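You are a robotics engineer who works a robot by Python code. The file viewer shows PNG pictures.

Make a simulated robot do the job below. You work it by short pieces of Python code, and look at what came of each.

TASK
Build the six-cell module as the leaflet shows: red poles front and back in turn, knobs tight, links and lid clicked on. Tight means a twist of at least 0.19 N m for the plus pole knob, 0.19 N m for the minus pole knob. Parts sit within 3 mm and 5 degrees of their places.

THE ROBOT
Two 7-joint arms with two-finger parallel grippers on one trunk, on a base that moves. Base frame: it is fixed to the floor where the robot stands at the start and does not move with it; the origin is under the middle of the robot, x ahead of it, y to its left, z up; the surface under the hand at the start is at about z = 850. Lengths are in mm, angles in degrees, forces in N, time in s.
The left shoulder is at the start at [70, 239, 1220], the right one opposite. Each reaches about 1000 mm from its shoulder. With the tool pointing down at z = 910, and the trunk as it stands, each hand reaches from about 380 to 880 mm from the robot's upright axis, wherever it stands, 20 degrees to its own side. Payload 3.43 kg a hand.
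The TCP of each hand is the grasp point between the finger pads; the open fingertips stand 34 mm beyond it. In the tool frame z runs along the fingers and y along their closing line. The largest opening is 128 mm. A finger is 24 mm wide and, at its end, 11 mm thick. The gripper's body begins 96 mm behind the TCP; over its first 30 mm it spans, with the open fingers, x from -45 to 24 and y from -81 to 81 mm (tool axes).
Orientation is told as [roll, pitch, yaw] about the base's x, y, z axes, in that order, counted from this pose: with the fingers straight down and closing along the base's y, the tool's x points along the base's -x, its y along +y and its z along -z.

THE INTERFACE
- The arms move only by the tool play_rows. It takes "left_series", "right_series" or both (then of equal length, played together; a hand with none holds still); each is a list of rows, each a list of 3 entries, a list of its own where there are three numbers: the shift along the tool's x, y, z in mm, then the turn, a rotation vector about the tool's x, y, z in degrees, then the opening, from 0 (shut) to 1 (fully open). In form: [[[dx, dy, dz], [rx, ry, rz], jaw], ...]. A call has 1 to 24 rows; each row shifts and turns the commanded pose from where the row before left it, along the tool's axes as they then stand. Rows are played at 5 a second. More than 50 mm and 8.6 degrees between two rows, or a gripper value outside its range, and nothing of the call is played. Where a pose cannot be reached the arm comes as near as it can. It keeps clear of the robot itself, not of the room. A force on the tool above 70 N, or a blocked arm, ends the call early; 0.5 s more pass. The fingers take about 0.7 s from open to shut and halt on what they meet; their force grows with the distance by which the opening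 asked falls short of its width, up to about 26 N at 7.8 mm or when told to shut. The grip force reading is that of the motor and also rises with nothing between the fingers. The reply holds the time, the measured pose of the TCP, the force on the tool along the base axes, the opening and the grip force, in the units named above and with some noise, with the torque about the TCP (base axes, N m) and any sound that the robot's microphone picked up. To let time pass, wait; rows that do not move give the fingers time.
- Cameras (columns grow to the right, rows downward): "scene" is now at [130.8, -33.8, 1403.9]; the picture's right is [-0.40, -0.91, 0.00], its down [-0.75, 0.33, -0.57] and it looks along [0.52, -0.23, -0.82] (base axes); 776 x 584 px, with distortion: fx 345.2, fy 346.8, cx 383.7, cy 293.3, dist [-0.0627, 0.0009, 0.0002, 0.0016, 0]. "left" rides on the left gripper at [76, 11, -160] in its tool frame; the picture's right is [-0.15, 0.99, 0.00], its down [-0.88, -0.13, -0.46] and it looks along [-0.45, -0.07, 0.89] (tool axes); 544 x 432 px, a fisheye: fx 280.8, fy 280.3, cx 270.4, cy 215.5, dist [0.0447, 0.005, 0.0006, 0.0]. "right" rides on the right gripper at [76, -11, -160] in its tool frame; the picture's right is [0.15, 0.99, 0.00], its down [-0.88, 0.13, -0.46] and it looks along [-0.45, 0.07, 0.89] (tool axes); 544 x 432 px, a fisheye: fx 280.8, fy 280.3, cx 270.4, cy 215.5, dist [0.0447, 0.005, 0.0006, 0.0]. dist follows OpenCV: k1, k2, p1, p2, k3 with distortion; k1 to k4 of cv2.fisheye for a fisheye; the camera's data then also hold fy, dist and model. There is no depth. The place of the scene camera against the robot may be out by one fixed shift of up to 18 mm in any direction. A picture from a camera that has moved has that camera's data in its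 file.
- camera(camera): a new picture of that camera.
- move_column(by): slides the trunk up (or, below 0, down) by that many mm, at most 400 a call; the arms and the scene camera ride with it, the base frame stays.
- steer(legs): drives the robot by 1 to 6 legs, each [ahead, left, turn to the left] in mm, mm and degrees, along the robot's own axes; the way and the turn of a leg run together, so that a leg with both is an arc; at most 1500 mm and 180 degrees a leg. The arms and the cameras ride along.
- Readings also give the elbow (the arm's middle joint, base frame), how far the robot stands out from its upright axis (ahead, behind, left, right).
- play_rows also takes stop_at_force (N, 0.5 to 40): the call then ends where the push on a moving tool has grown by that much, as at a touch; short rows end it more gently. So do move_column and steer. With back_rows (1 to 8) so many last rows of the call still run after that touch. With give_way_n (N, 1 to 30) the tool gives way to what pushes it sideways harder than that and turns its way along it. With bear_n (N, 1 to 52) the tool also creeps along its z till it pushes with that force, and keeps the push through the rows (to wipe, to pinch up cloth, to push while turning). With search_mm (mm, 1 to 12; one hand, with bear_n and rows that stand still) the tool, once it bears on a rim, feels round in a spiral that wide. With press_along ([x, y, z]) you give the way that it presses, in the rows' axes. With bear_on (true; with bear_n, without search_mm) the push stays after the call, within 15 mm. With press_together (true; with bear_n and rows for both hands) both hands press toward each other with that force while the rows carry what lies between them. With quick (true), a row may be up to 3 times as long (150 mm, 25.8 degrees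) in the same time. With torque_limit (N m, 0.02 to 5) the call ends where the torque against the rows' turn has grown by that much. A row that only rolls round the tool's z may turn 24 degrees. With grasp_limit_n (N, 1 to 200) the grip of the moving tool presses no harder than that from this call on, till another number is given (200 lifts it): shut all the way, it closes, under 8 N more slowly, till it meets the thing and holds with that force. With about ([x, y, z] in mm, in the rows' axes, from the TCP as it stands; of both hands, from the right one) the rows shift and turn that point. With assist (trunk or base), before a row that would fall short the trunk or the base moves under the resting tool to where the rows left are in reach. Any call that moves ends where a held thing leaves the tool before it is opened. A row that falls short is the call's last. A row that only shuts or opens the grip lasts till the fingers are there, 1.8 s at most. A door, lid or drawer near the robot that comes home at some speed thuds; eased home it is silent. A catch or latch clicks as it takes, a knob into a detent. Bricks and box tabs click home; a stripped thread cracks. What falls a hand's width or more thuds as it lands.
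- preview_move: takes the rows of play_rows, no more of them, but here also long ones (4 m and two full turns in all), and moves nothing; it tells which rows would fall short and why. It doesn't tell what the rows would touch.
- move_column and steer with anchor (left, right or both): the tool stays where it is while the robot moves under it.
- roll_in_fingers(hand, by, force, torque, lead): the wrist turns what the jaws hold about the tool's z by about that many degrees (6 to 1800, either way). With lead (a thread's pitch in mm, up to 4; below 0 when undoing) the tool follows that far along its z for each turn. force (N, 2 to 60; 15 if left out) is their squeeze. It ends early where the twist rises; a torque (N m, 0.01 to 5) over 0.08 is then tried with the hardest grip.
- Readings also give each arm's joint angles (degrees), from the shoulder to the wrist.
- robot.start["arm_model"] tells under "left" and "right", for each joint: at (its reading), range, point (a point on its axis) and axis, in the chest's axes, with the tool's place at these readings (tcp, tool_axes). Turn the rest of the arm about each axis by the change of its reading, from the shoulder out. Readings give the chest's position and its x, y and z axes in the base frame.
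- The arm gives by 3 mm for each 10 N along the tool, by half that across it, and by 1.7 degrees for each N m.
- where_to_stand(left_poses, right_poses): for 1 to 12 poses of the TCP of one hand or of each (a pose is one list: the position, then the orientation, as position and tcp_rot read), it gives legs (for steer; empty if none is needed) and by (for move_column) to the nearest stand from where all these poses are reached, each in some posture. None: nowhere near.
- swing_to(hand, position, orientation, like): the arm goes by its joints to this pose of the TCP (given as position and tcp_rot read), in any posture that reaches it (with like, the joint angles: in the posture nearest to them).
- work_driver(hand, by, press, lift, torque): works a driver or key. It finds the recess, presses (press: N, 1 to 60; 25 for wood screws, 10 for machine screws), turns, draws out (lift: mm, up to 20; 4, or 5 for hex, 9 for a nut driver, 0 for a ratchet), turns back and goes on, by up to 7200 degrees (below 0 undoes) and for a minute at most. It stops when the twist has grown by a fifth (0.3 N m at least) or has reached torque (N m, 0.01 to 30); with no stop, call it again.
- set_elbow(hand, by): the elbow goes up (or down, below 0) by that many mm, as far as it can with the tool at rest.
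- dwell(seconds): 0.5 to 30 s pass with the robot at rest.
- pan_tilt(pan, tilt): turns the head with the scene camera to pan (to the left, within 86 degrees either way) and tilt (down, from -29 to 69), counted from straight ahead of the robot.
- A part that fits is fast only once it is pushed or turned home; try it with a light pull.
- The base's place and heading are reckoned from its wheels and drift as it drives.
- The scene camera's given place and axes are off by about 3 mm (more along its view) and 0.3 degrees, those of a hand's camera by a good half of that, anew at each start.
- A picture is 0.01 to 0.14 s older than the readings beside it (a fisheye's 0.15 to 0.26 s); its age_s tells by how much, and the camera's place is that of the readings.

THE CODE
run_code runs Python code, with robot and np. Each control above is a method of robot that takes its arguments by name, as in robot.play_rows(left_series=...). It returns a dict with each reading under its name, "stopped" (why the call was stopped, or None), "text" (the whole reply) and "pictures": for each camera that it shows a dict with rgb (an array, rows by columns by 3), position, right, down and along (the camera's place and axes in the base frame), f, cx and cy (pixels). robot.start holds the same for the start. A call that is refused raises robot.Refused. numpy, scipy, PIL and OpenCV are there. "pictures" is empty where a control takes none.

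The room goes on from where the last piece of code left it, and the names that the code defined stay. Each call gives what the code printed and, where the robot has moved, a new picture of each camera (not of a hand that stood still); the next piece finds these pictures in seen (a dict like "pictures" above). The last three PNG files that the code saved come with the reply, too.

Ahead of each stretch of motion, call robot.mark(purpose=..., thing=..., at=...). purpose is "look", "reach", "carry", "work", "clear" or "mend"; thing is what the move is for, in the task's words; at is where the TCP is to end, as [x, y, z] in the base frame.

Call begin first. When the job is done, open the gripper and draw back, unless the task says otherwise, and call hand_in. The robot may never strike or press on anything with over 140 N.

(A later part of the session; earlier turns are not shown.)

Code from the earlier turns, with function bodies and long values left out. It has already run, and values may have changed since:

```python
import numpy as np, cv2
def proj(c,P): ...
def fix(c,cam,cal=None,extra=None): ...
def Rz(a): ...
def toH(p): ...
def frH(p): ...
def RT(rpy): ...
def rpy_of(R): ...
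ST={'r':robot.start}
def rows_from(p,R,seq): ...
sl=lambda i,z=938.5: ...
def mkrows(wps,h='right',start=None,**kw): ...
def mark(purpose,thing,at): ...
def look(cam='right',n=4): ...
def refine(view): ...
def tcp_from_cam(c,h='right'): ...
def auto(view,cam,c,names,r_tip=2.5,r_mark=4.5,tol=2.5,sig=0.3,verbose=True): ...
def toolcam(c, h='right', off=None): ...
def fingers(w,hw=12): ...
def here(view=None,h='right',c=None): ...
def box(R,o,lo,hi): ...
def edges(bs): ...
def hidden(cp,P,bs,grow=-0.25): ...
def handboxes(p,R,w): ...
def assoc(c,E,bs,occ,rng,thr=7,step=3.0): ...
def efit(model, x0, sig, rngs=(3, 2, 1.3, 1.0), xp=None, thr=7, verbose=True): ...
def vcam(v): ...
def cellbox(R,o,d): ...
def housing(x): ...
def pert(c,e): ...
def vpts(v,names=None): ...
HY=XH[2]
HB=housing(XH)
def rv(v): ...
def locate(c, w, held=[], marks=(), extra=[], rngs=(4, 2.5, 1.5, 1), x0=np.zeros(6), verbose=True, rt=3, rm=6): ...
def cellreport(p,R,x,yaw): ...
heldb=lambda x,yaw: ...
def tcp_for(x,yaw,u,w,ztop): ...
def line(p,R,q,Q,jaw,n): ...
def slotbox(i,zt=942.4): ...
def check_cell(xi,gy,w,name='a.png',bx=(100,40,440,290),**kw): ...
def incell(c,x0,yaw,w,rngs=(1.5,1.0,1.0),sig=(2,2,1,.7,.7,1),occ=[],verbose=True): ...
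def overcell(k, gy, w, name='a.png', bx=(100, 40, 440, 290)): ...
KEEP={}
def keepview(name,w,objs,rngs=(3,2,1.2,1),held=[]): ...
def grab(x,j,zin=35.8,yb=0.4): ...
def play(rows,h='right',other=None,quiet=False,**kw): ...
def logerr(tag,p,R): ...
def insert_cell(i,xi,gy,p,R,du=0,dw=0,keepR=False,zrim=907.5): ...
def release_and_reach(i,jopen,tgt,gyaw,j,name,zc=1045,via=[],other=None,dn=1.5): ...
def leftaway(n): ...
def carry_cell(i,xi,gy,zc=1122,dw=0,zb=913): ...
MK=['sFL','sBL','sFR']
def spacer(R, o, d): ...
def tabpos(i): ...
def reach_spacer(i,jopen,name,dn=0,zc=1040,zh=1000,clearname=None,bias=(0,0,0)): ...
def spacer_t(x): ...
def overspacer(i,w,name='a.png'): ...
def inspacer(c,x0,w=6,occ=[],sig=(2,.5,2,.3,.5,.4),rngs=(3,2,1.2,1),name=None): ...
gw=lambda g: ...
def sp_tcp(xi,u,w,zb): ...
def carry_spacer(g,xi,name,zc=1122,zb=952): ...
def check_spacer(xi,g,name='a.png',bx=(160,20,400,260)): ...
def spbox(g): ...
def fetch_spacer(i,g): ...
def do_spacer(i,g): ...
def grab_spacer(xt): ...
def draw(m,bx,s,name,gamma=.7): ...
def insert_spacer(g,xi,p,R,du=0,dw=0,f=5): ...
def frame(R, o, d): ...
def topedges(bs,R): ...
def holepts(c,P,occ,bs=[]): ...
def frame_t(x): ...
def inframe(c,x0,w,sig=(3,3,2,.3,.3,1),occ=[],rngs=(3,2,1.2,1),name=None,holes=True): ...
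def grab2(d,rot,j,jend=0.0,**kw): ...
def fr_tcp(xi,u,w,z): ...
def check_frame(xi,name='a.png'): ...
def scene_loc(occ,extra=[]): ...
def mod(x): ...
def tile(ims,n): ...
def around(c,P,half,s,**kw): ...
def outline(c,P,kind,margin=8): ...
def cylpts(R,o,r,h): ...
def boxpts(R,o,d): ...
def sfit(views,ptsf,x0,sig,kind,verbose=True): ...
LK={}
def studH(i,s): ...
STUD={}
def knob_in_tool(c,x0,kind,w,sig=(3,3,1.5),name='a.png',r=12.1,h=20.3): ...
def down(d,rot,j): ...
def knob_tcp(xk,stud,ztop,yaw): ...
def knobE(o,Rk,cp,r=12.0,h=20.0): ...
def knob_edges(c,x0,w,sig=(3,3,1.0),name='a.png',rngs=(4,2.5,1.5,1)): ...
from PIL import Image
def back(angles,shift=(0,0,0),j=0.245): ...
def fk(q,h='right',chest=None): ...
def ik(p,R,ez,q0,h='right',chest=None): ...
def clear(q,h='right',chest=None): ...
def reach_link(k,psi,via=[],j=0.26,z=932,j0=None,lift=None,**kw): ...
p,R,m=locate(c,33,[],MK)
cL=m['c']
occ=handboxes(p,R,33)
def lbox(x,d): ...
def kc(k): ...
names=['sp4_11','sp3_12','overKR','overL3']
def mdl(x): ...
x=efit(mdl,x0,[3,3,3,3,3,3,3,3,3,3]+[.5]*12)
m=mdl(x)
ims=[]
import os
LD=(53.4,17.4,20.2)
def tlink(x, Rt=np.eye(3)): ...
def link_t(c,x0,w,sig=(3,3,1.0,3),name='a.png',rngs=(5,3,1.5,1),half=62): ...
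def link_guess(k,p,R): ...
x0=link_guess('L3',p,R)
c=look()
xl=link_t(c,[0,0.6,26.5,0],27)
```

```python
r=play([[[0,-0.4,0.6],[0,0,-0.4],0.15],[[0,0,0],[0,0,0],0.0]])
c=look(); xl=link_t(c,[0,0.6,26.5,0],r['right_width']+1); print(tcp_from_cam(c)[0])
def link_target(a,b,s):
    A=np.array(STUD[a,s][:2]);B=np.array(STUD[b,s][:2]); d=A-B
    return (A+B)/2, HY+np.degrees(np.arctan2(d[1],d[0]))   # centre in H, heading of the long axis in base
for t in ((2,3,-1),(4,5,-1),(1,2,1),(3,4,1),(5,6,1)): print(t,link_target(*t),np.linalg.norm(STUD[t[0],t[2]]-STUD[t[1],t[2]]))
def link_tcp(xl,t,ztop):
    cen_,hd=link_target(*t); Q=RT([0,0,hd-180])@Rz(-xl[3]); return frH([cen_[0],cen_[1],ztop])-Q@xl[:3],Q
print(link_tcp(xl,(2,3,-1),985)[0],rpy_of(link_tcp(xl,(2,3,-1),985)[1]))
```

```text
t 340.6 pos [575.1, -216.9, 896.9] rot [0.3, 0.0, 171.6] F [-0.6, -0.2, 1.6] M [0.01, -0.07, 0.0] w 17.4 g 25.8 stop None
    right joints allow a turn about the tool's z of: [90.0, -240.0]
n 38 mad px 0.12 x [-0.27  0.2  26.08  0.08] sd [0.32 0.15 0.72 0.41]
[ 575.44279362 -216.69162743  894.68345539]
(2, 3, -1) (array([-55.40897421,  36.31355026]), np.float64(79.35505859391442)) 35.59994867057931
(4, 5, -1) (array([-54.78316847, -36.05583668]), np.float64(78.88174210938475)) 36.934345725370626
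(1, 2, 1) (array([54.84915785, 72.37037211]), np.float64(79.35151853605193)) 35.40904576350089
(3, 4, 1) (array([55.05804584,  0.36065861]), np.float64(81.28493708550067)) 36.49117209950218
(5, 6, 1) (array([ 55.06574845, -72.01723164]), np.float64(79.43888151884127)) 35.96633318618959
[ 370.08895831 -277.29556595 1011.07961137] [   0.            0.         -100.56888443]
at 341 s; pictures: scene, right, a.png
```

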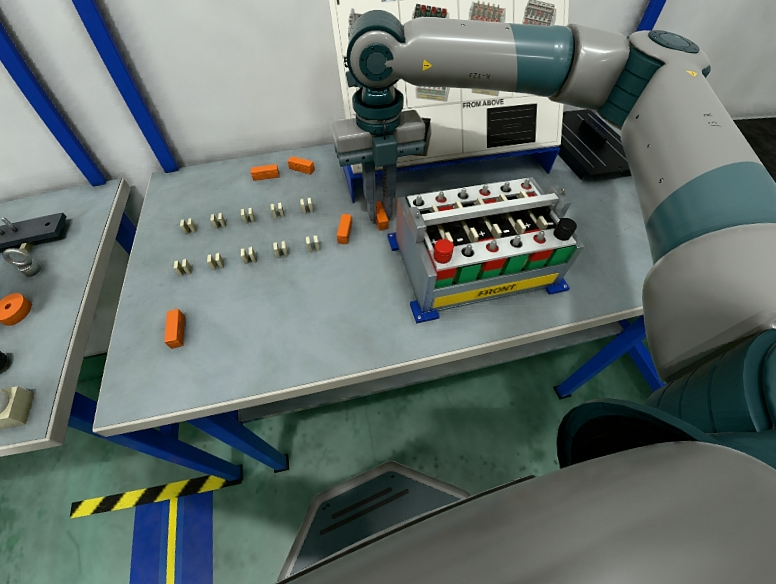

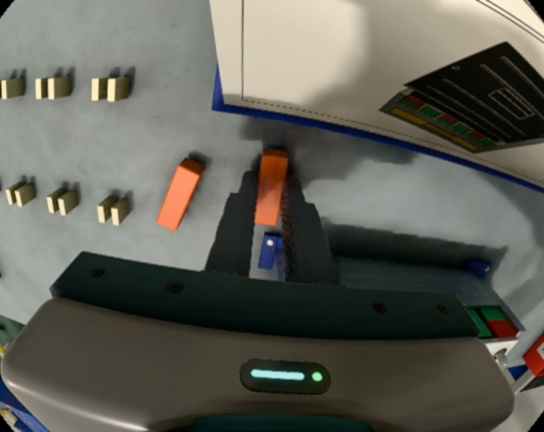

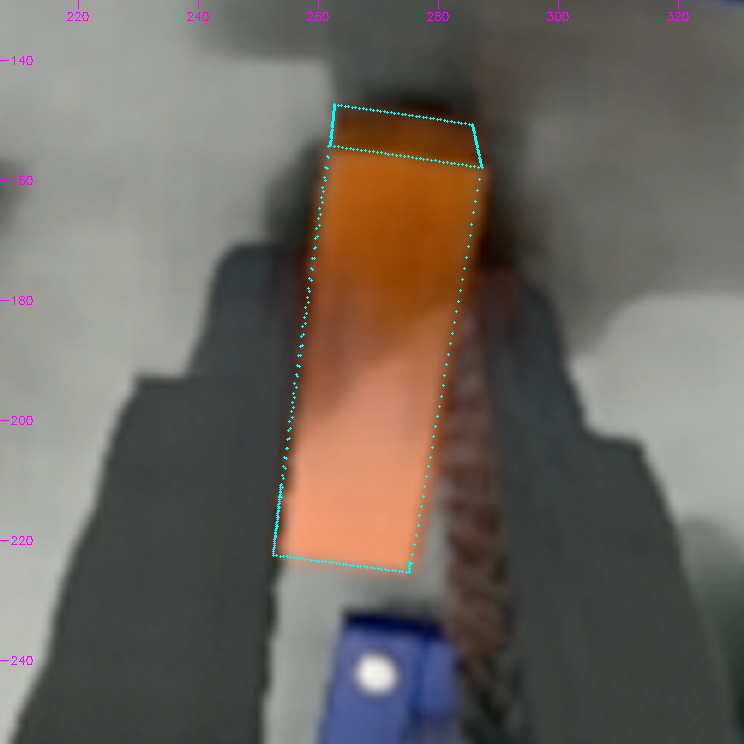

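```python
def showpath(rows,p,R):
    pp=p.copy();RR=R.copy()
    for d,w,j in rows: pp=pp+RR@np.array(d); RR=RR@rv(w); print(toH(pp).round(0),rpy_of(RR).round(0)[2],round(j,2),end=' | ')
    print()
def check_link(t,xl):
    c=look(); w=ST['r']['right_width']+1
    x2=link_t(c,xl,w,sig=(1,1,.7,1),rngs=(3,2,1.2,1))
    p,R,m=locate(c,w,[tlink(x2)],MK,extra=DONE)
    cen_,hd=link_target(*t); o=toH(p+R@x2[:3]); a=R@Rz(x2[3])[:,0]
    print('tcp',p.round(1),rpy_of(R).round(2)); print('link top in H',o.round(2),'off',(o[:2]-cen_).round(2),'yaw off',round((np.degrees(np.arctan2(a[1],a[0]))-hd+90)%180-90,2))
    draw(m,(120,40,420,300),4,'b.png'); return p,R,x2,m
DONE=[]
T_=(2,3,-1)
p0,R0_=here(); q,Q=link_tcp(xl,T_,986)
wps=[(np.array([p0[0]-6,p0[1],1045.]),-180,0,60),(np.array([q[0]+14,q[1]+4,1042.]),Q,0,25),(q,Q,0,0)]
rows=mkrows(wps,start=(p0,R0_)); showpath(rows,p0,R0_); print(robot.preview_move(right_series=rows)['text'][:300])
```

```text
[135. 133. 908.] 172.0 0.0 | [134. 133. 934.] 174.0 0.0 | [132. 133. 972.] 176.0 0.0 | [ 128.  131. 1011.] 178.0 0.0 | [ 112.  123. 1035.] -177.0 0.0 | [ 101.  117. 1040.] -169.0 0.0 | [  89.  111. 1043.] -162.0 0.0 | [  73.  103. 1044.] -154.0 0.0 | [  56.   94. 1044.] -146.0 0.0 | [  40.   86. 1043.] -138.0 0.0 | [  23.   77. 1043.] -131.0 0.0 | [   6.   68. 1043.] -123.0 0.0 | [ -10.   60. 1043.] -115.0 0.0 | [ -25.   52. 1042.] -108.0 0.0 | [ -33.   48. 1040.] -101.0 0.0 | [ -50.   39. 1024.] -101.0 0.0 | [ -56.   37. 1012.] -101.0 0.0 | 
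every row is in reach
at 341 s; pictures: scene
```

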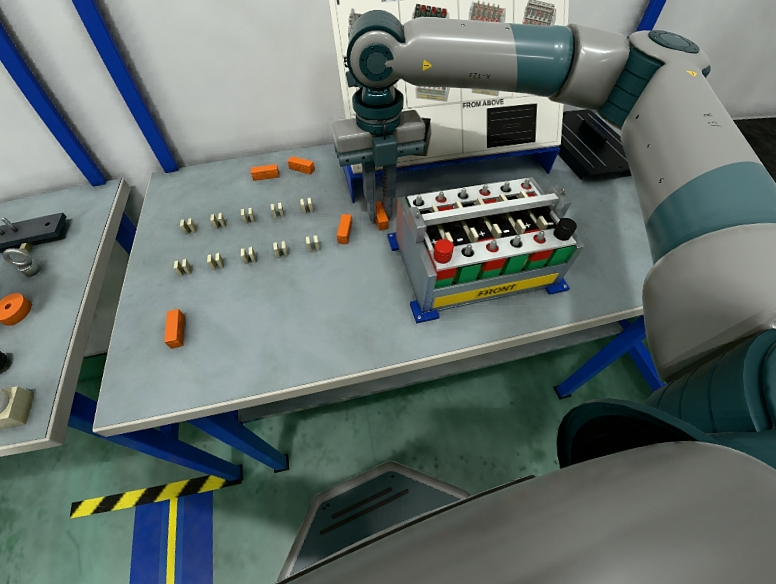

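```python
q,Q=link_tcp(xl,T_,987)
wps=[(np.array([p0[0]-6,p0[1],1045.]),-180,0,60),(np.array([q[0]+14,q[1]+4,1042.]),Q,0,25),(q,Q,0,0)]
rows=mkrows(wps,start=(p0,R0_))
mark('carry','link',[q[0],q[1],995])
r=play(rows); print(r['right_joint angles'])
p,R,xl2,m=check_link(T_,xl)
```

```text
t 344.5 pos [369.5, -276.6, 1014.9] rot [0.3, -0.1, -100.5] F [-0.6, -0.5, -0.9] M [-0.02, -0.04, -0.03] w 17.3 g 26.3 stop None
    right joints allow a turn about the tool's z of: [170.0, -180.0]
[101.2, 60.7, -72.8, 141.1, -65.6, 102.2, 4.3]
n 38 mad px 0.2 x [-0.12  0.37 25.72 -0.14] sd [0.24 0.2  0.56 0.56]
n 748 mad px 0.26 x [ 0.2   0.64 -1.41  0.21  0.09  0.06] sd [0.28 0.34 0.16 0.08 0.06 0.04]
{'sFL': [-0.3, -0.5], 'sBL': [0.6, -0.7]}
tcp [ 369.9 -276.7 1014.3] [   0.23   -0.11 -100.55]
link top in H [-55.47  36.97 988.62] off [-0.06  0.66] yaw off 0.23
at 345 s; pictures: scene, right, a.png, b.png
```

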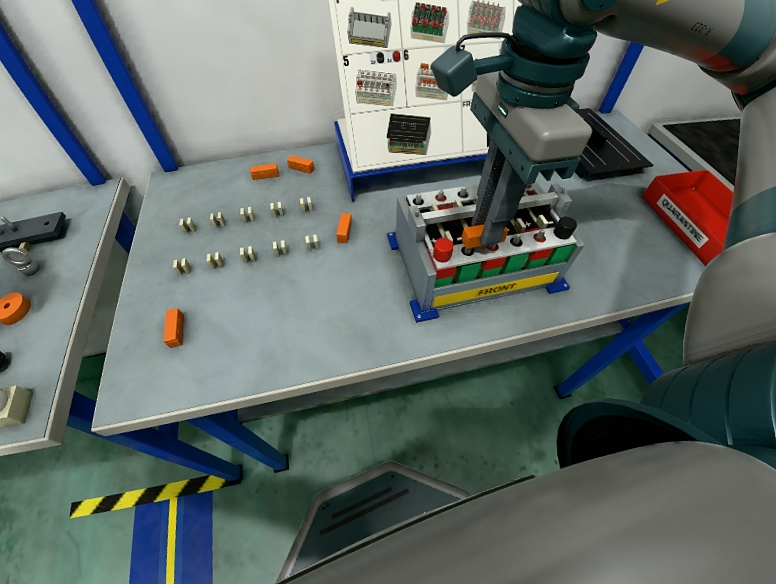

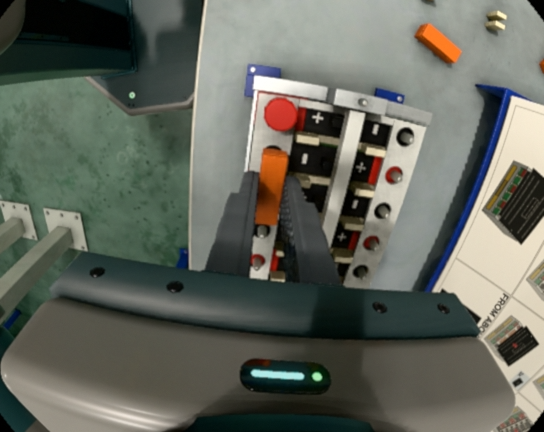

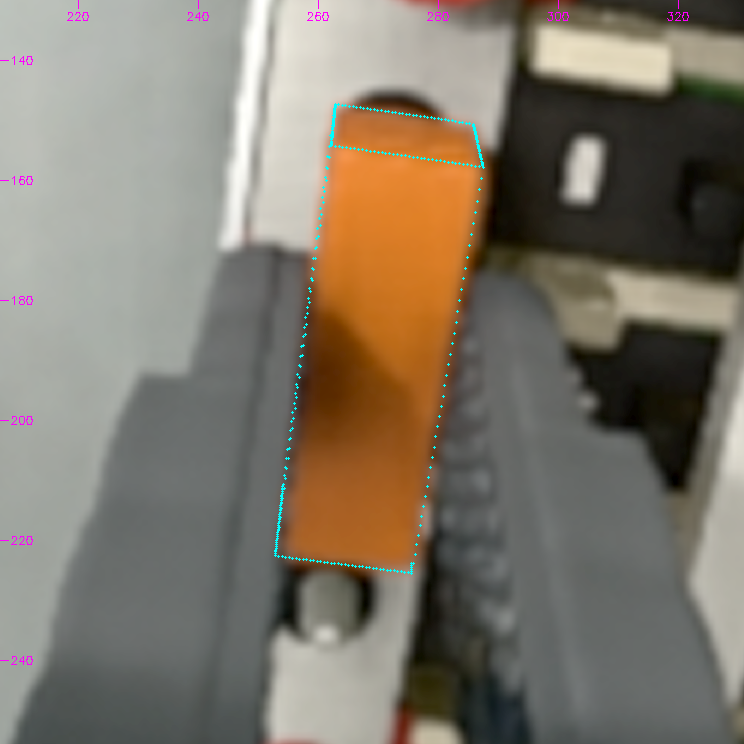

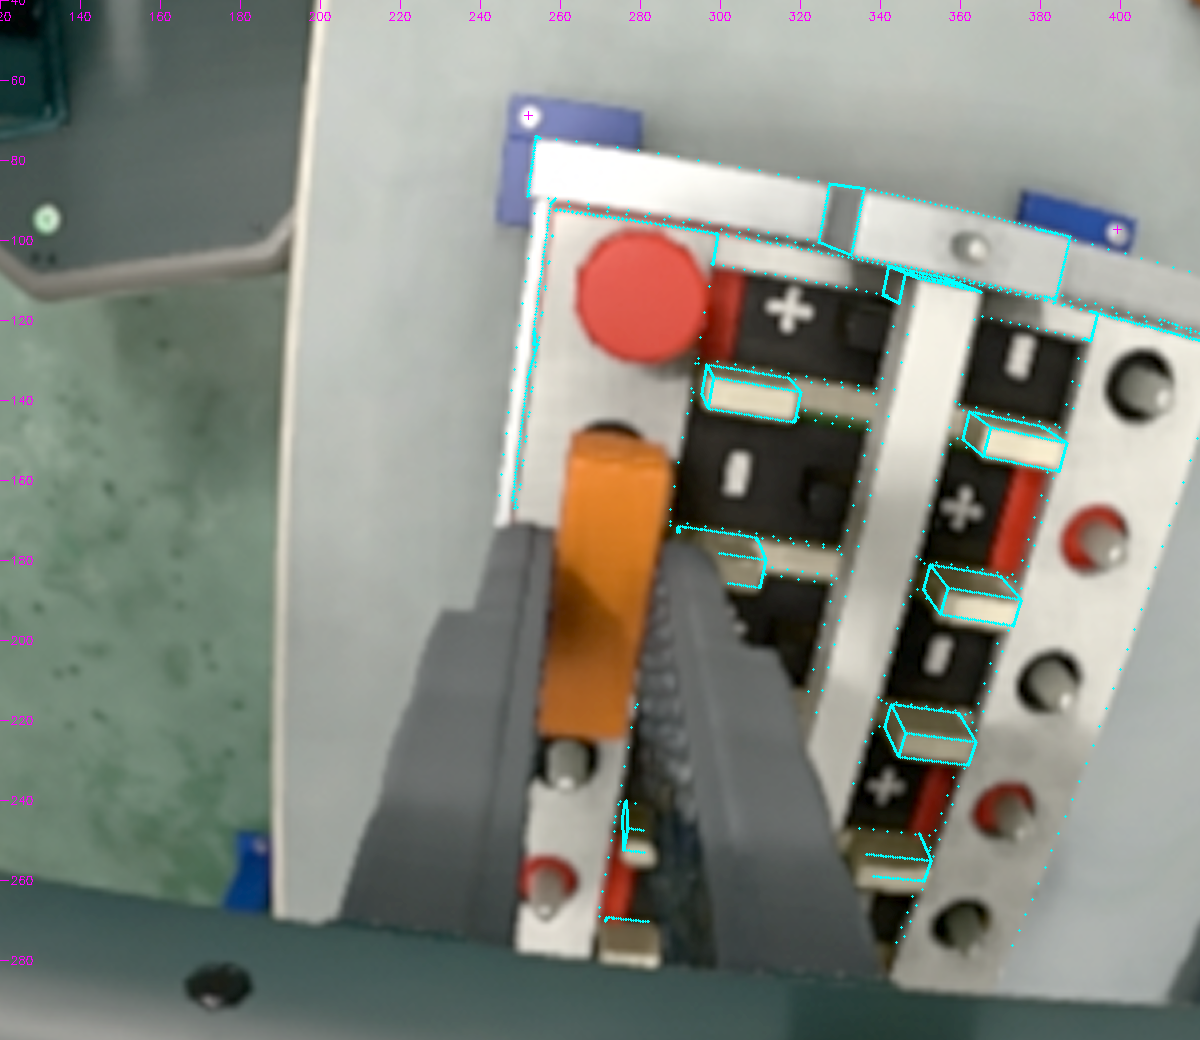

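```python
def lower_link(t,p,R,xl,zend=965.5,f=5):
    cen_,hd=link_target(*t); q,Q=link_tcp(xl,t,982.0)
    seq=line(p,R,q,Q,0.0,2); n=int(np.ceil((982-zend)/2.5)); seq+=line(q,Q,q-[0,0,982-zend],Q,0.0,n)
    return play(rows_from(p,R,seq),stop_at_force=f)
xl=(xl+xl2)/2
r=lower_link(T_,p,R,xl)
p,R,xl2,m=check_link(T_,xl)
```

```text
t 346.7 pos [371.1, -276.5, 998.2] rot [0.0, 0.1, -100.5] F [2.6, 1.3, -2.6] M [0.01, -0.16, 0.0] w 17.3 g 25.9 stop stopped in row 8 (right hand): the force on the tool changed by as much as was asked; the commanded pose now lies on the row's line, as far along as the tool got
    right joints allow a turn about the tool's z of: [170.0, -180.0] | heard: snap | stopped in row 8 (right hand): the force on the tool changed by as much as was asked; the commanded pose now lies on the row's line, as far along as the tool got
n 38 mad px 0.19 x [-0.29  0.55 26.06 -0.43] sd [0.22 0.16 0.55 0.43]
n 809 mad px 0.25 x [ 0.88 -1.47 -0.14  0.1   0.12  0.04] sd [0.23 0.3  0.14 0.08 0.06 0.04]
{'sFL': [-0.1, -0.6], 'sBL': [0.4, -1.0]}
tcp [ 370.1 -277.3  996.6] [  -0.18   -0.03 -100.62]
link top in H [-55.11  36.31 970.5 ] off [ 0.3  -0.01] yaw off 0.46
at 347 s; pictures: scene, right, a.png, b.png
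```

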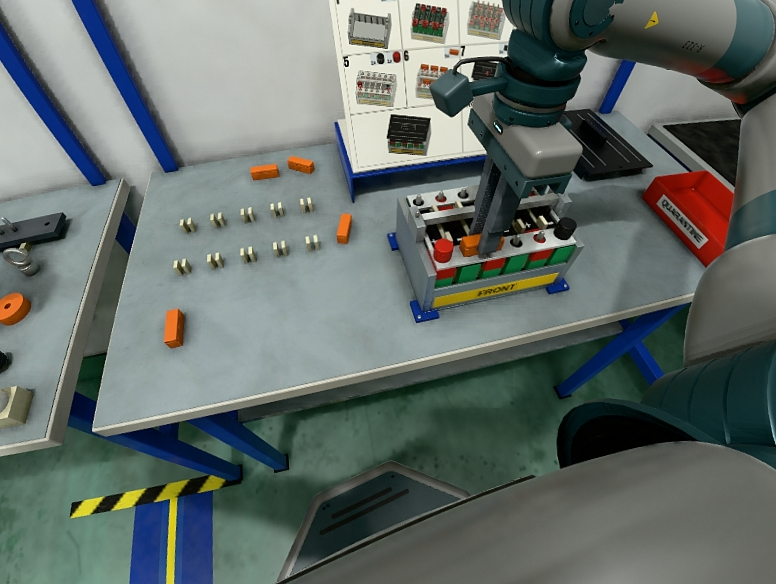

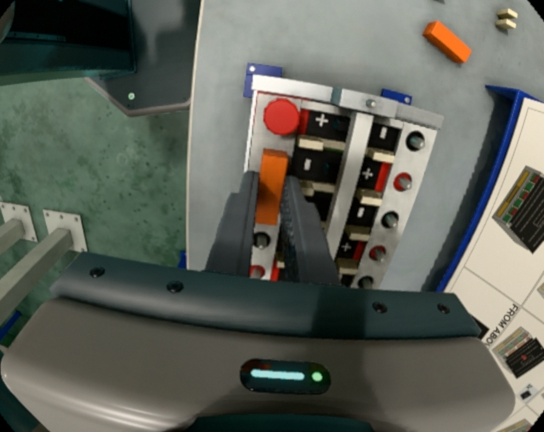

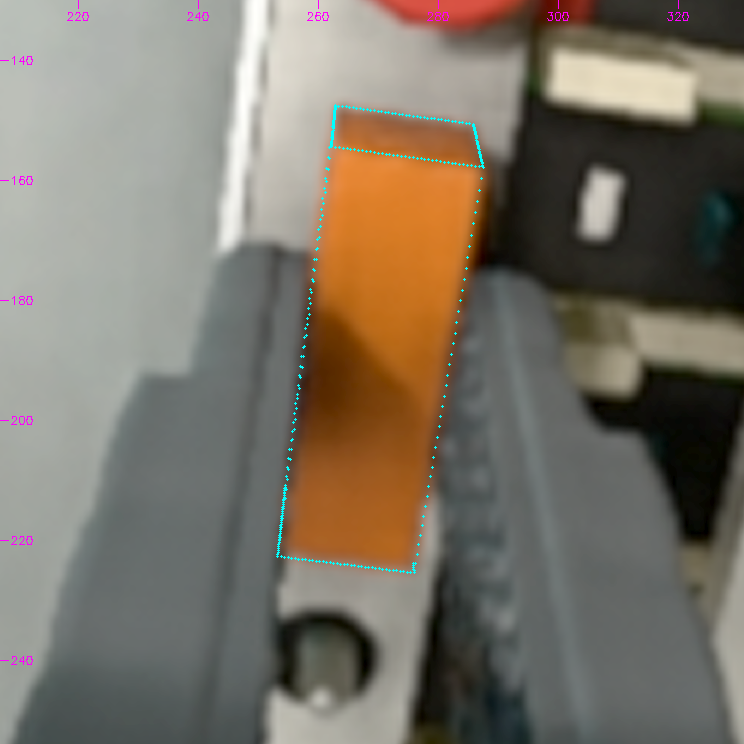

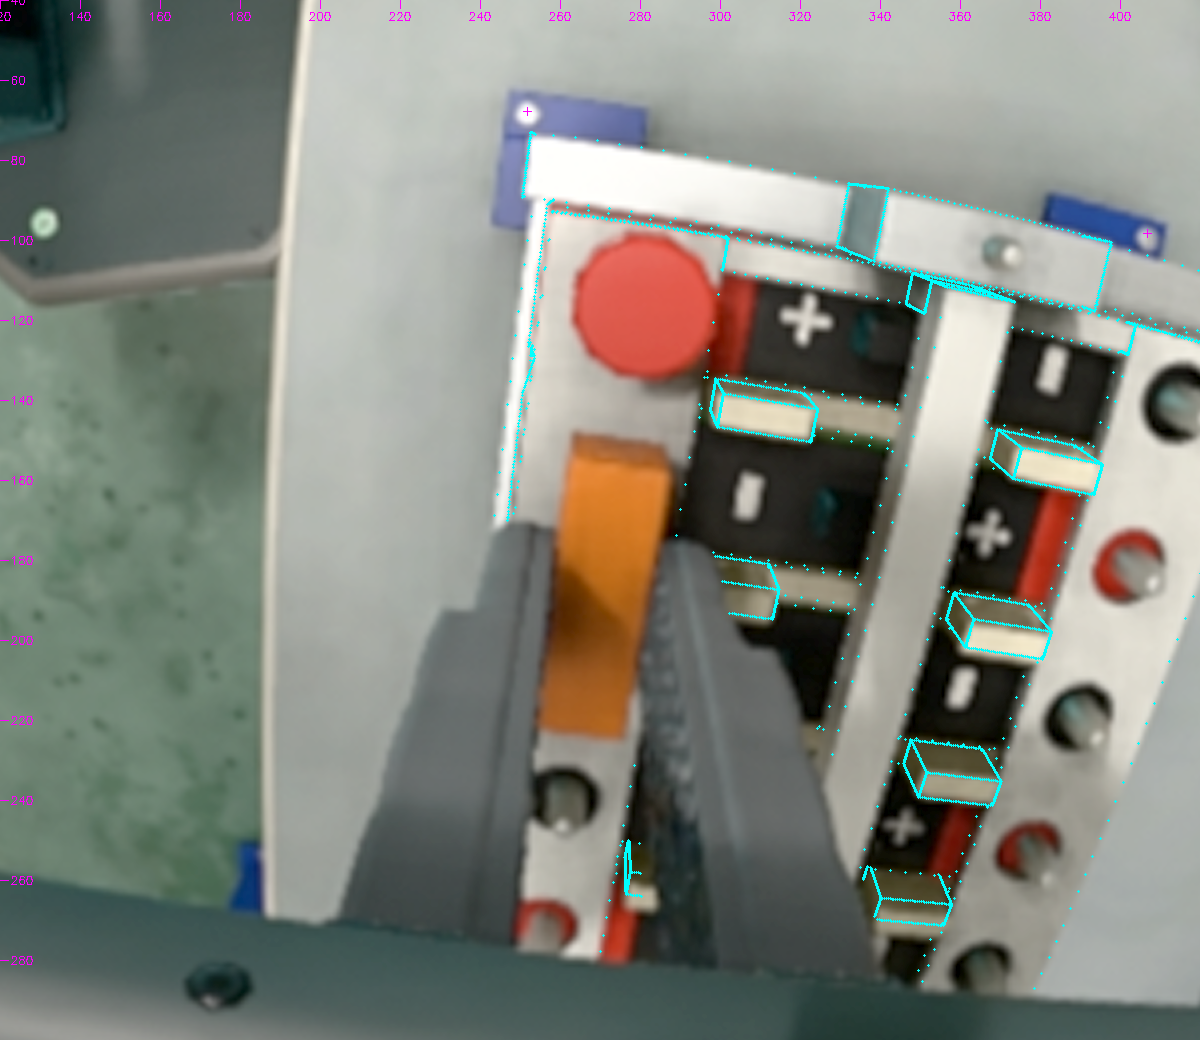

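```python
mark('work','link',[p[0],p[1],994])
r=play([[[0,0,2.5],[0,0,0],0.0],[[0,0,2.5],[0,0,0],0.0],[[0,0,1.5],[0,0,0],0.0]])
p,R,xl2,m=check_link(T_,xl)
```

```text
t 347.5 pos [371.0, -276.5, 998.2] rot [0.1, 0.1, -100.6] F [4.4, 0.4, 14.8] M [-0.01, -0.08, 0.0] w 17.3 g 26.0 stop None
    right joints allow a turn about the tool's z of: [170.0, -180.0]
n 37 mad px 0.19 x [-0.29  0.61 26.08 -0.52] sd [0.22 0.16 0.55 0.42]
n 802 mad px 0.26 x [ 0.13 -0.7  -0.17  0.17  0.16  0.13] sd [0.24 0.3  0.14 0.08 0.06 0.04]
{'sFL': [-0.1, -0.5], 'sBL': [0.4, -1.0]}
tcp [ 370.  -277.3  996.6] [  -0.06    0.04 -100.63]
link top in H [-55.12  36.3  970.5 ] off [ 0.28 -0.02] yaw off 0.54
at 347 s; pictures: scene, a.png, b.png
```

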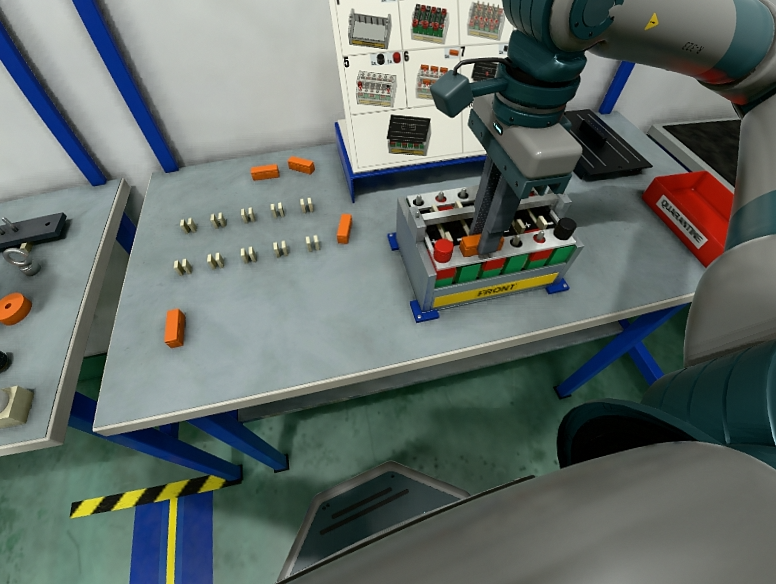

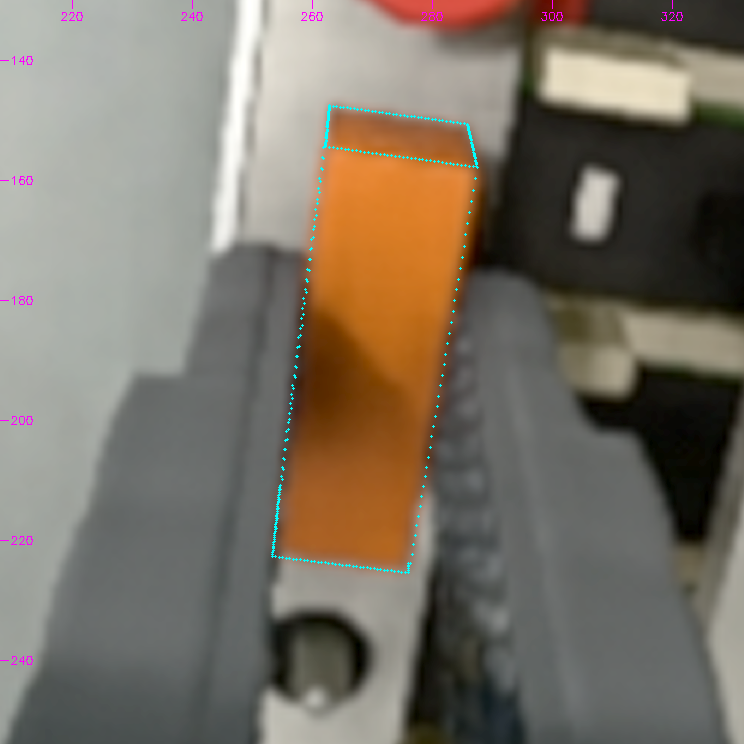

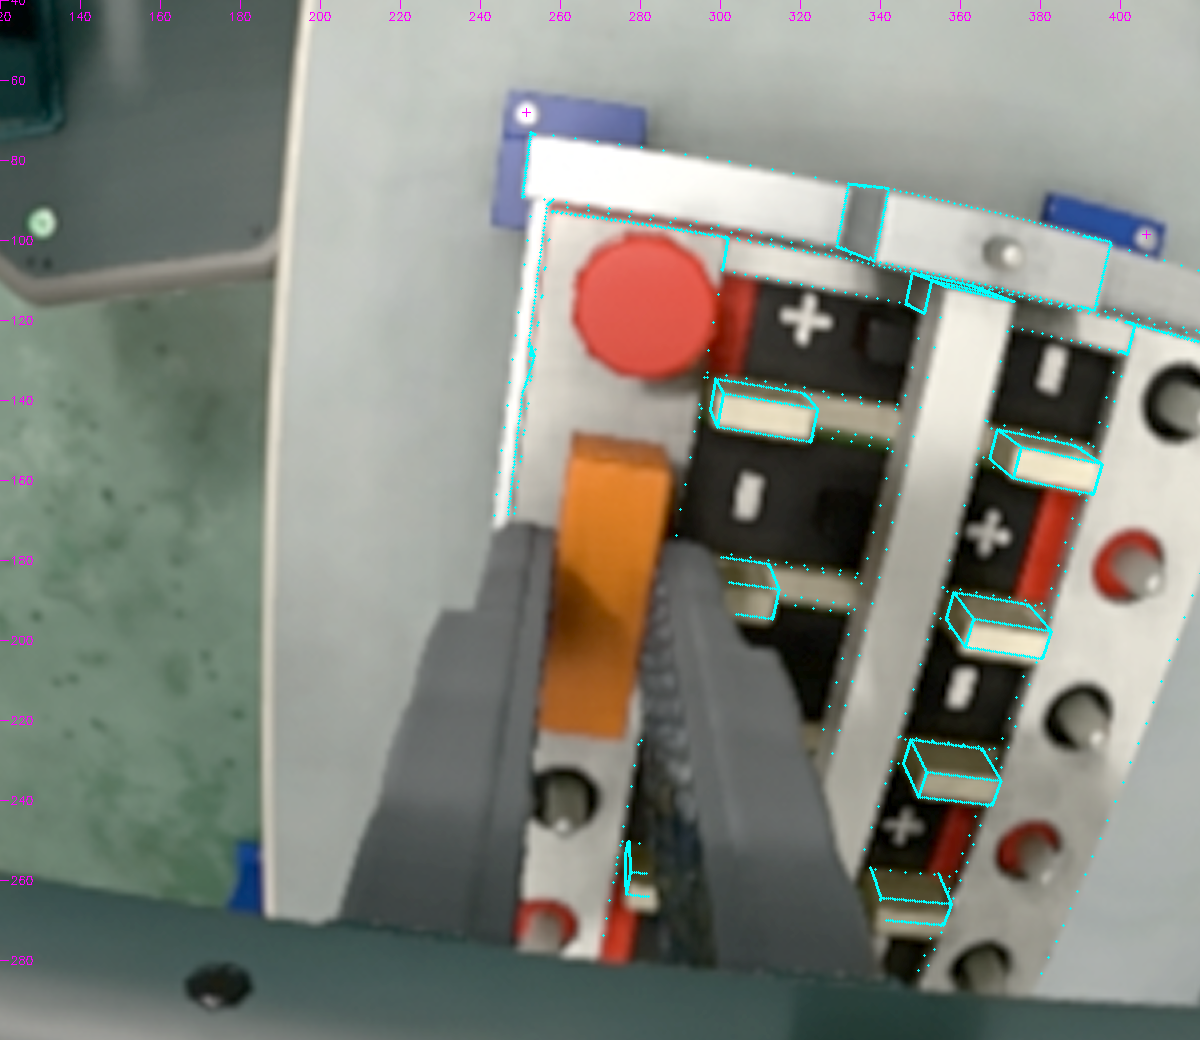

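```python
r=play([[[0,0,-4.5],[0,0,0],0.0],[[0,0,-3.5],[0,0,0],0.0]])
p,R,xl2,m=check_link(T_,xl)
s=look('scene'); sc=fix(s,'scene'); around(sc,frH([-55,36,960]),45,11,name='c.png')
```

```text
t 348.2 pos [371.1, -276.5, 998.2] rot [0.0, 0.1, -100.5] F [2.7, 1.0, -5.8] M [0.03, -0.19, 0.0] w 17.3 g 25.8 stop None
    right joints allow a turn about the tool's z of: [170.0, -180.0]
n 38 mad px 0.18 x [-0.29  0.57 26.07 -0.42] sd [0.22 0.16 0.55 0.43]
n 799 mad px 0.24 x [ 0.02 -0.7  -0.13  0.18  0.13  0.13] sd [0.23 0.3  0.14 0.08 0.06 0.04]
{'sFL': [-0.1, -0.5], 'sBL': [0.6, -0.9]}
tcp [ 370.1 -277.3  996.5] [  -0.12    0.03 -100.61]
link top in H [-55.12  36.29 970.47] off [ 0.29 -0.03] yaw off 0.45
at 348 s; pictures: scene, a.png, b.png, c.png
```

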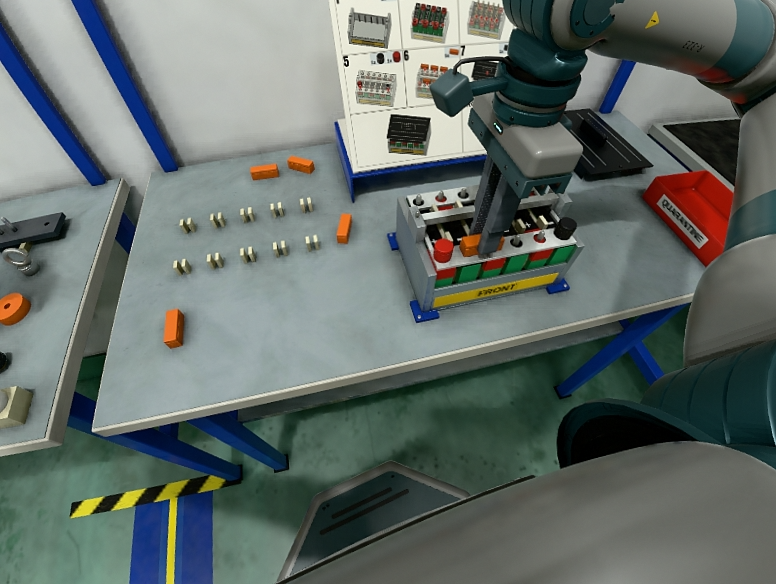

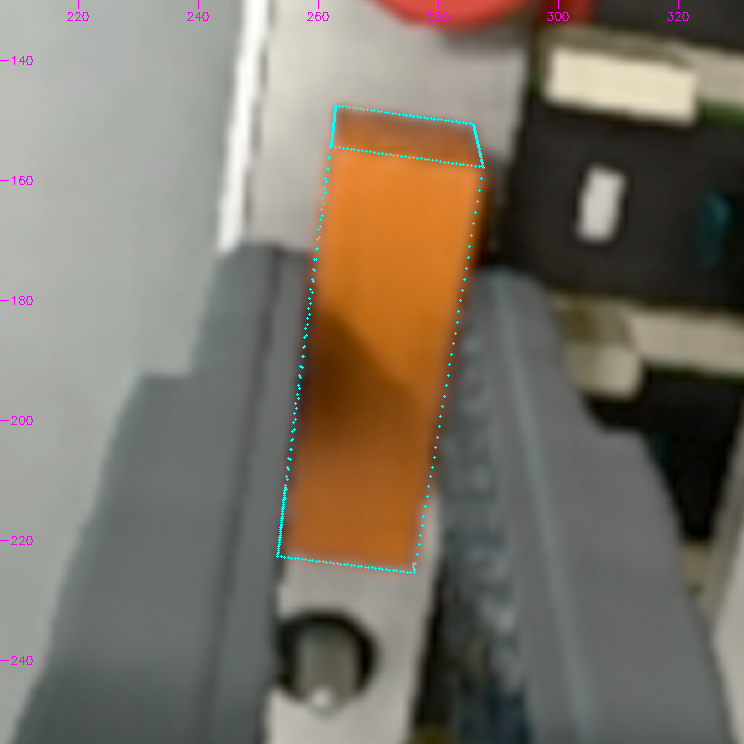

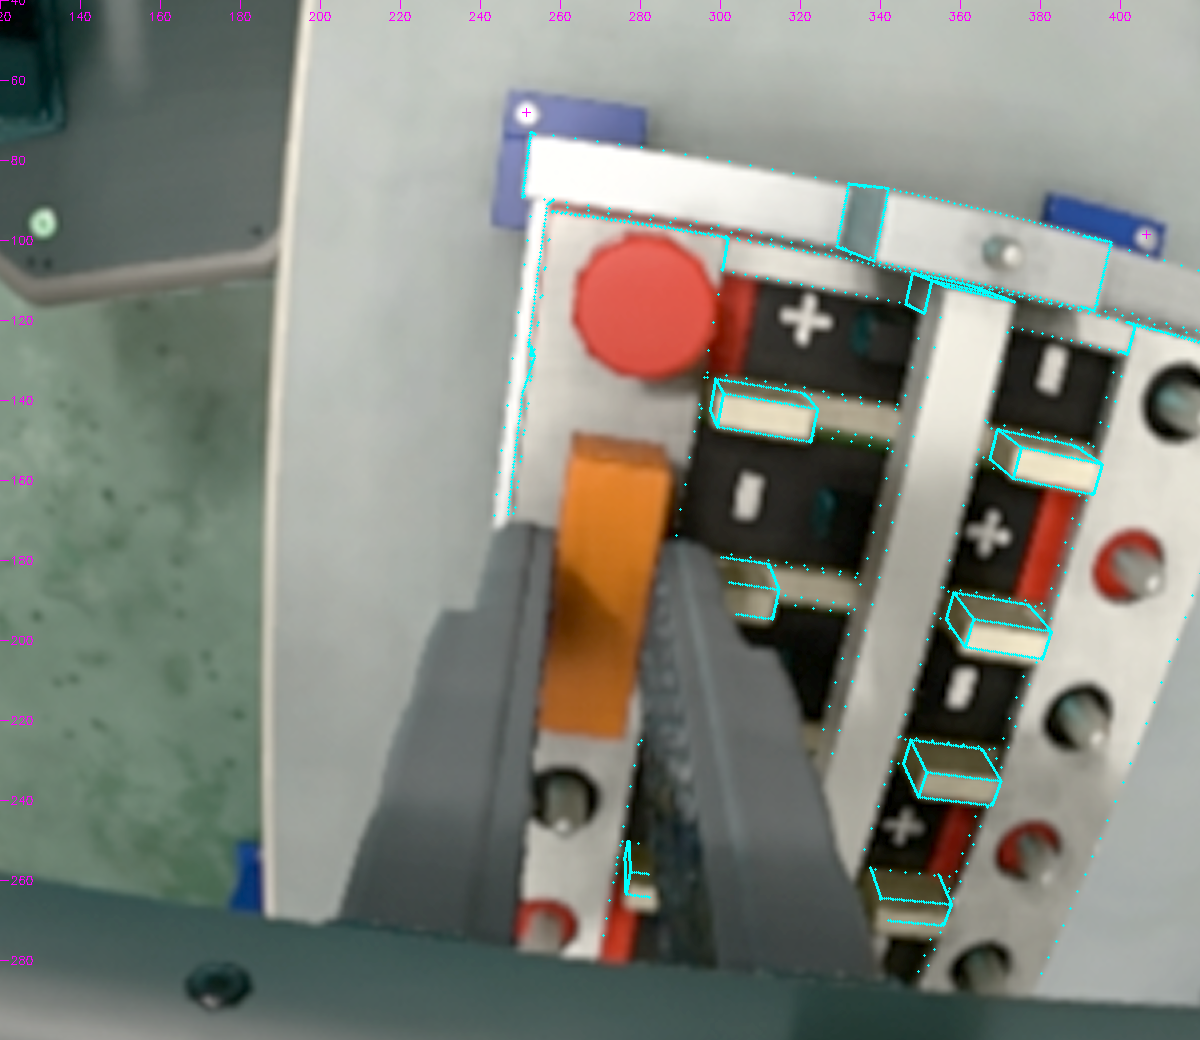

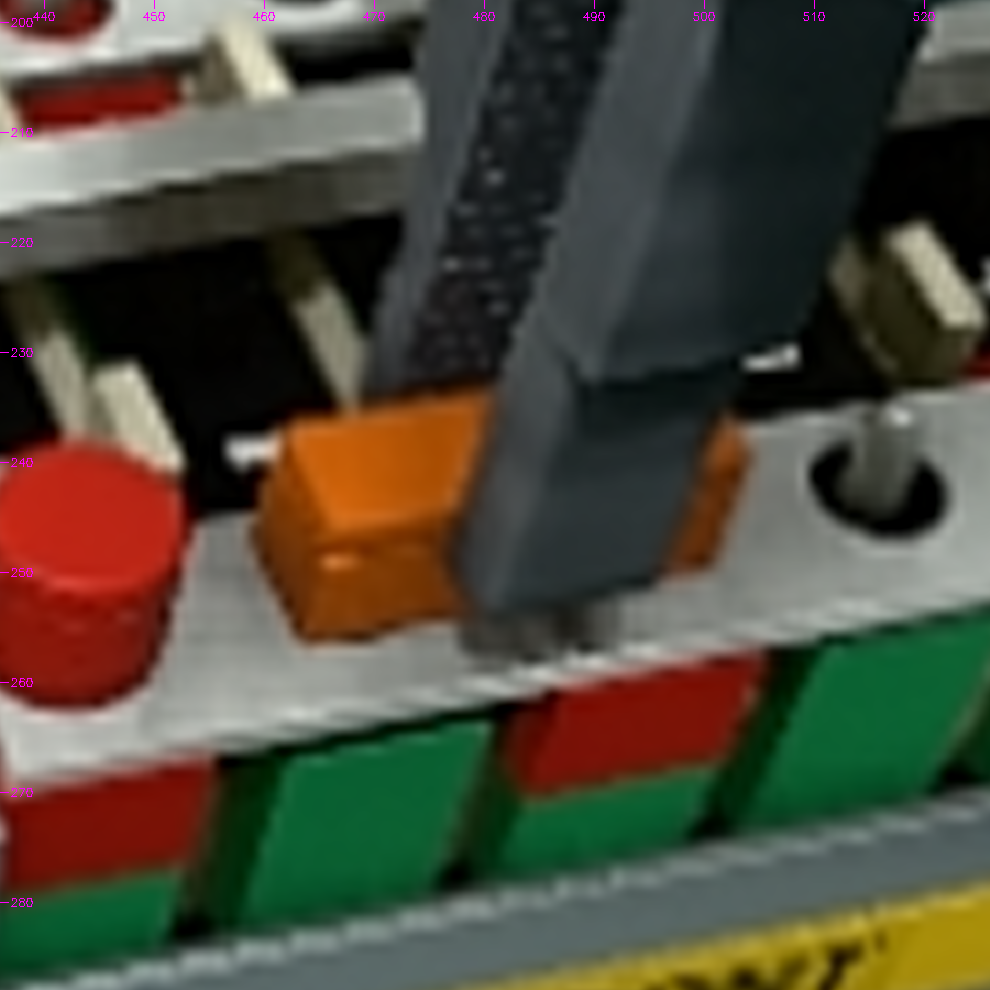

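```python
def done_link(t):
    cen_,hd=link_target(*t); DONE.append(box(Rz(hd),frH([cen_[0],cen_[1],969.5]),(-26.8,-8.8,-21),(26.8,8.8,0)))
done_link(T_)
def leave_link(rows_fn):
    p0,R0_=here(); mark('clear','link',[p0[0],p0[1],1035]); play([[[0,0,0],[0,0,0],0.21]],quiet=True)
leave_link(None)
L=LK['L2']
rows=reach_link('L2',L[3],via=[(np.array([L[0]-14,L[1]-8,1030.]),L[3]-6,0.26,45)],lift=38,j0=0.21)
p0,R0_=here(); showpath(rows,p0,R0_); print(robot.preview_move(right_series=rows)['text'][:200])
mark('reach','link',[L[0],L[1],895])
r=play(rows)
c=look(); p,R=tcp_from_cam(c); x0=link_guess('L2',p,R); print(p,x0)
xl=link_t(c,x0,33)
```

```text
[ -56.   36. 1010.] -101.0 0.21 | [ -47.   44. 1032.] -101.0 0.21 | [ -38.   53. 1034.] -93.0 0.22 | [ -19.   71. 1034.] -86.0 0.22 | [   0.   90. 1033.] -78.0 0.23 | [  20.  108. 1033.] -70.0 0.23 | [  39.  126. 1032.] -62.0 0.24 | [  58.  144. 1031.] -55.0 0.25 | [  77.  163. 1031.] -47.0 0.25 | [  90.  175. 1026.] -39.0 0.26 | [ 105.  190. 1008.] -34.0 0.26 | [113. 196. 971.] -32.0 0.26 | [116. 199. 945.] -30.0 0.26 | [118. 200. 932.] -29.0 0.26 | 
every row is in reach
t 353.6 pos [571.8, -146.1, 933.0] rot [-0.4, 0.3, -29.3] F [0.2, -0.2, 0.7] M [0.01, 0.0, -0.02] w 33.2 g 0.1 stop None
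    right joints allow a turn about the tool's z of: [250.0, -90.0]
[ 572.01705921 -146.99540328  931.19328479] [ 1.50186048 -0.83467469 63.70601997 -0.08342826]
n 70 mad px 0.1 x [-0.17 -0.55 63.47 -0.29] sd [0.25 0.08 0.74 0.28]
at 354 s; pictures: scene, right, a.png
```

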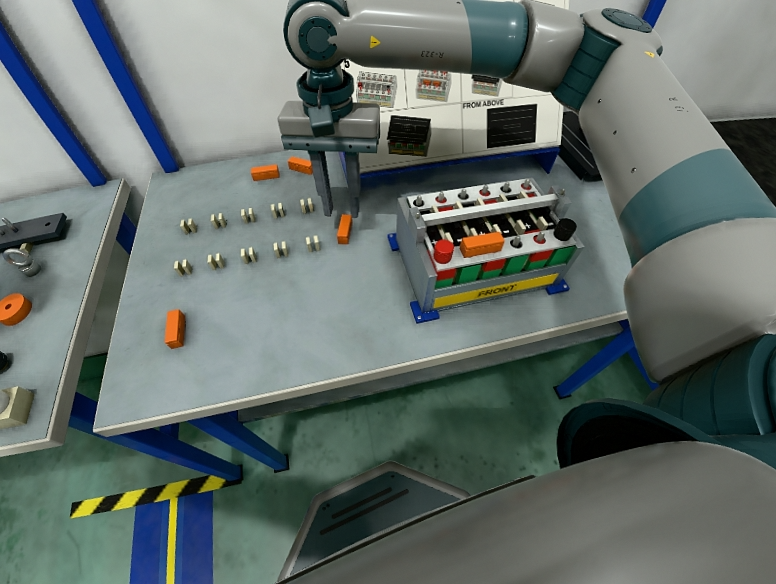

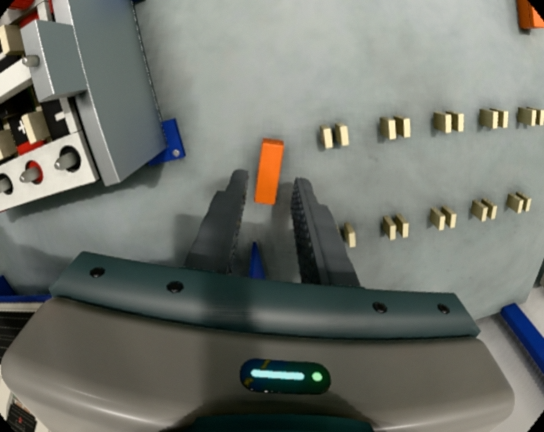

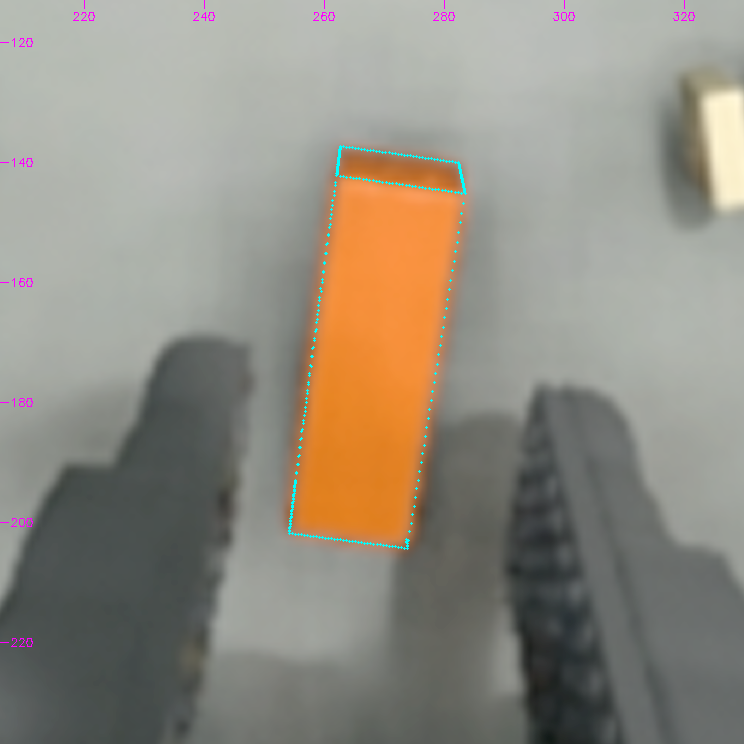

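```python
def grab_link(xl):
    r=grab2([xl[0]+0.2,xl[1]-0.45,xl[2]-26.0],[0,0,xl[3]+0.3],0.21)
    c=look(); x=link_t(c,[0,0.5,26.0,0],r['right_width']+1); print(tcp_from_cam(c)[0]); return x
xl=grab_link(xl)
T_=(4,5,-1)
p0,R0_=here(); q,Q=link_tcp(xl,T_,987)
wps=[(np.array([p0[0]-10,p0[1]-8,1045.]),-38,0,70),(np.array([q[0]+12,q[1]+12,1042.]),Q,0,25),(q,Q,0,0)]
rows=mkrows(wps,start=(p0,R0_)); showpath(rows,p0,R0_); print(robot.preview_move(right_series=rows)['text'][:300])
```

```text
t 355.3 pos [569.7, -148.5, 896.7] rot [-0.4, 0.0, -29.3] F [-1.2, 0.4, 1.1] M [-0.04, 0.0, 0.0] w 17.5 g 26.4 stop None
    right joints allow a turn about the tool's z of: [250.0, -90.0]
n 41 mad px 0.15 x [-0.39  0.76 26.41 -0.65] sd [0.24 0.17 0.68 0.48]
[ 570.06906493 -147.86065595  895.43978106]
[117. 199. 909.] -30.0 0.0 | [116. 197. 935.] -32.0 0.0 | [114. 195. 973.] -34.0 0.0 | [ 107.  187. 1012.] -36.0 0.0 | [  94.  168. 1035.] -41.0 0.0 | [  82.  153. 1042.] -48.0 0.0 | [  65.  130. 1044.] -56.0 0.0 | [  47.  104. 1044.] -64.0 0.0 | [  28.   79. 1043.] -72.0 0.0 | [   9.   53. 1043.] -79.0 0.0 | [ -10.   27. 1043.] -87.0 0.0 | [ -29.    2. 1042.] -95.0 0.0 | [ -39.  -13. 1040.] -102.0 0.0 | [ -52.  -30. 1025.] -102.0 0.0 | [ -56.  -36. 1013.] -102.0 0.0 | 
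every row is in reach
at 355 s; pictures: scene, right, a.png
```

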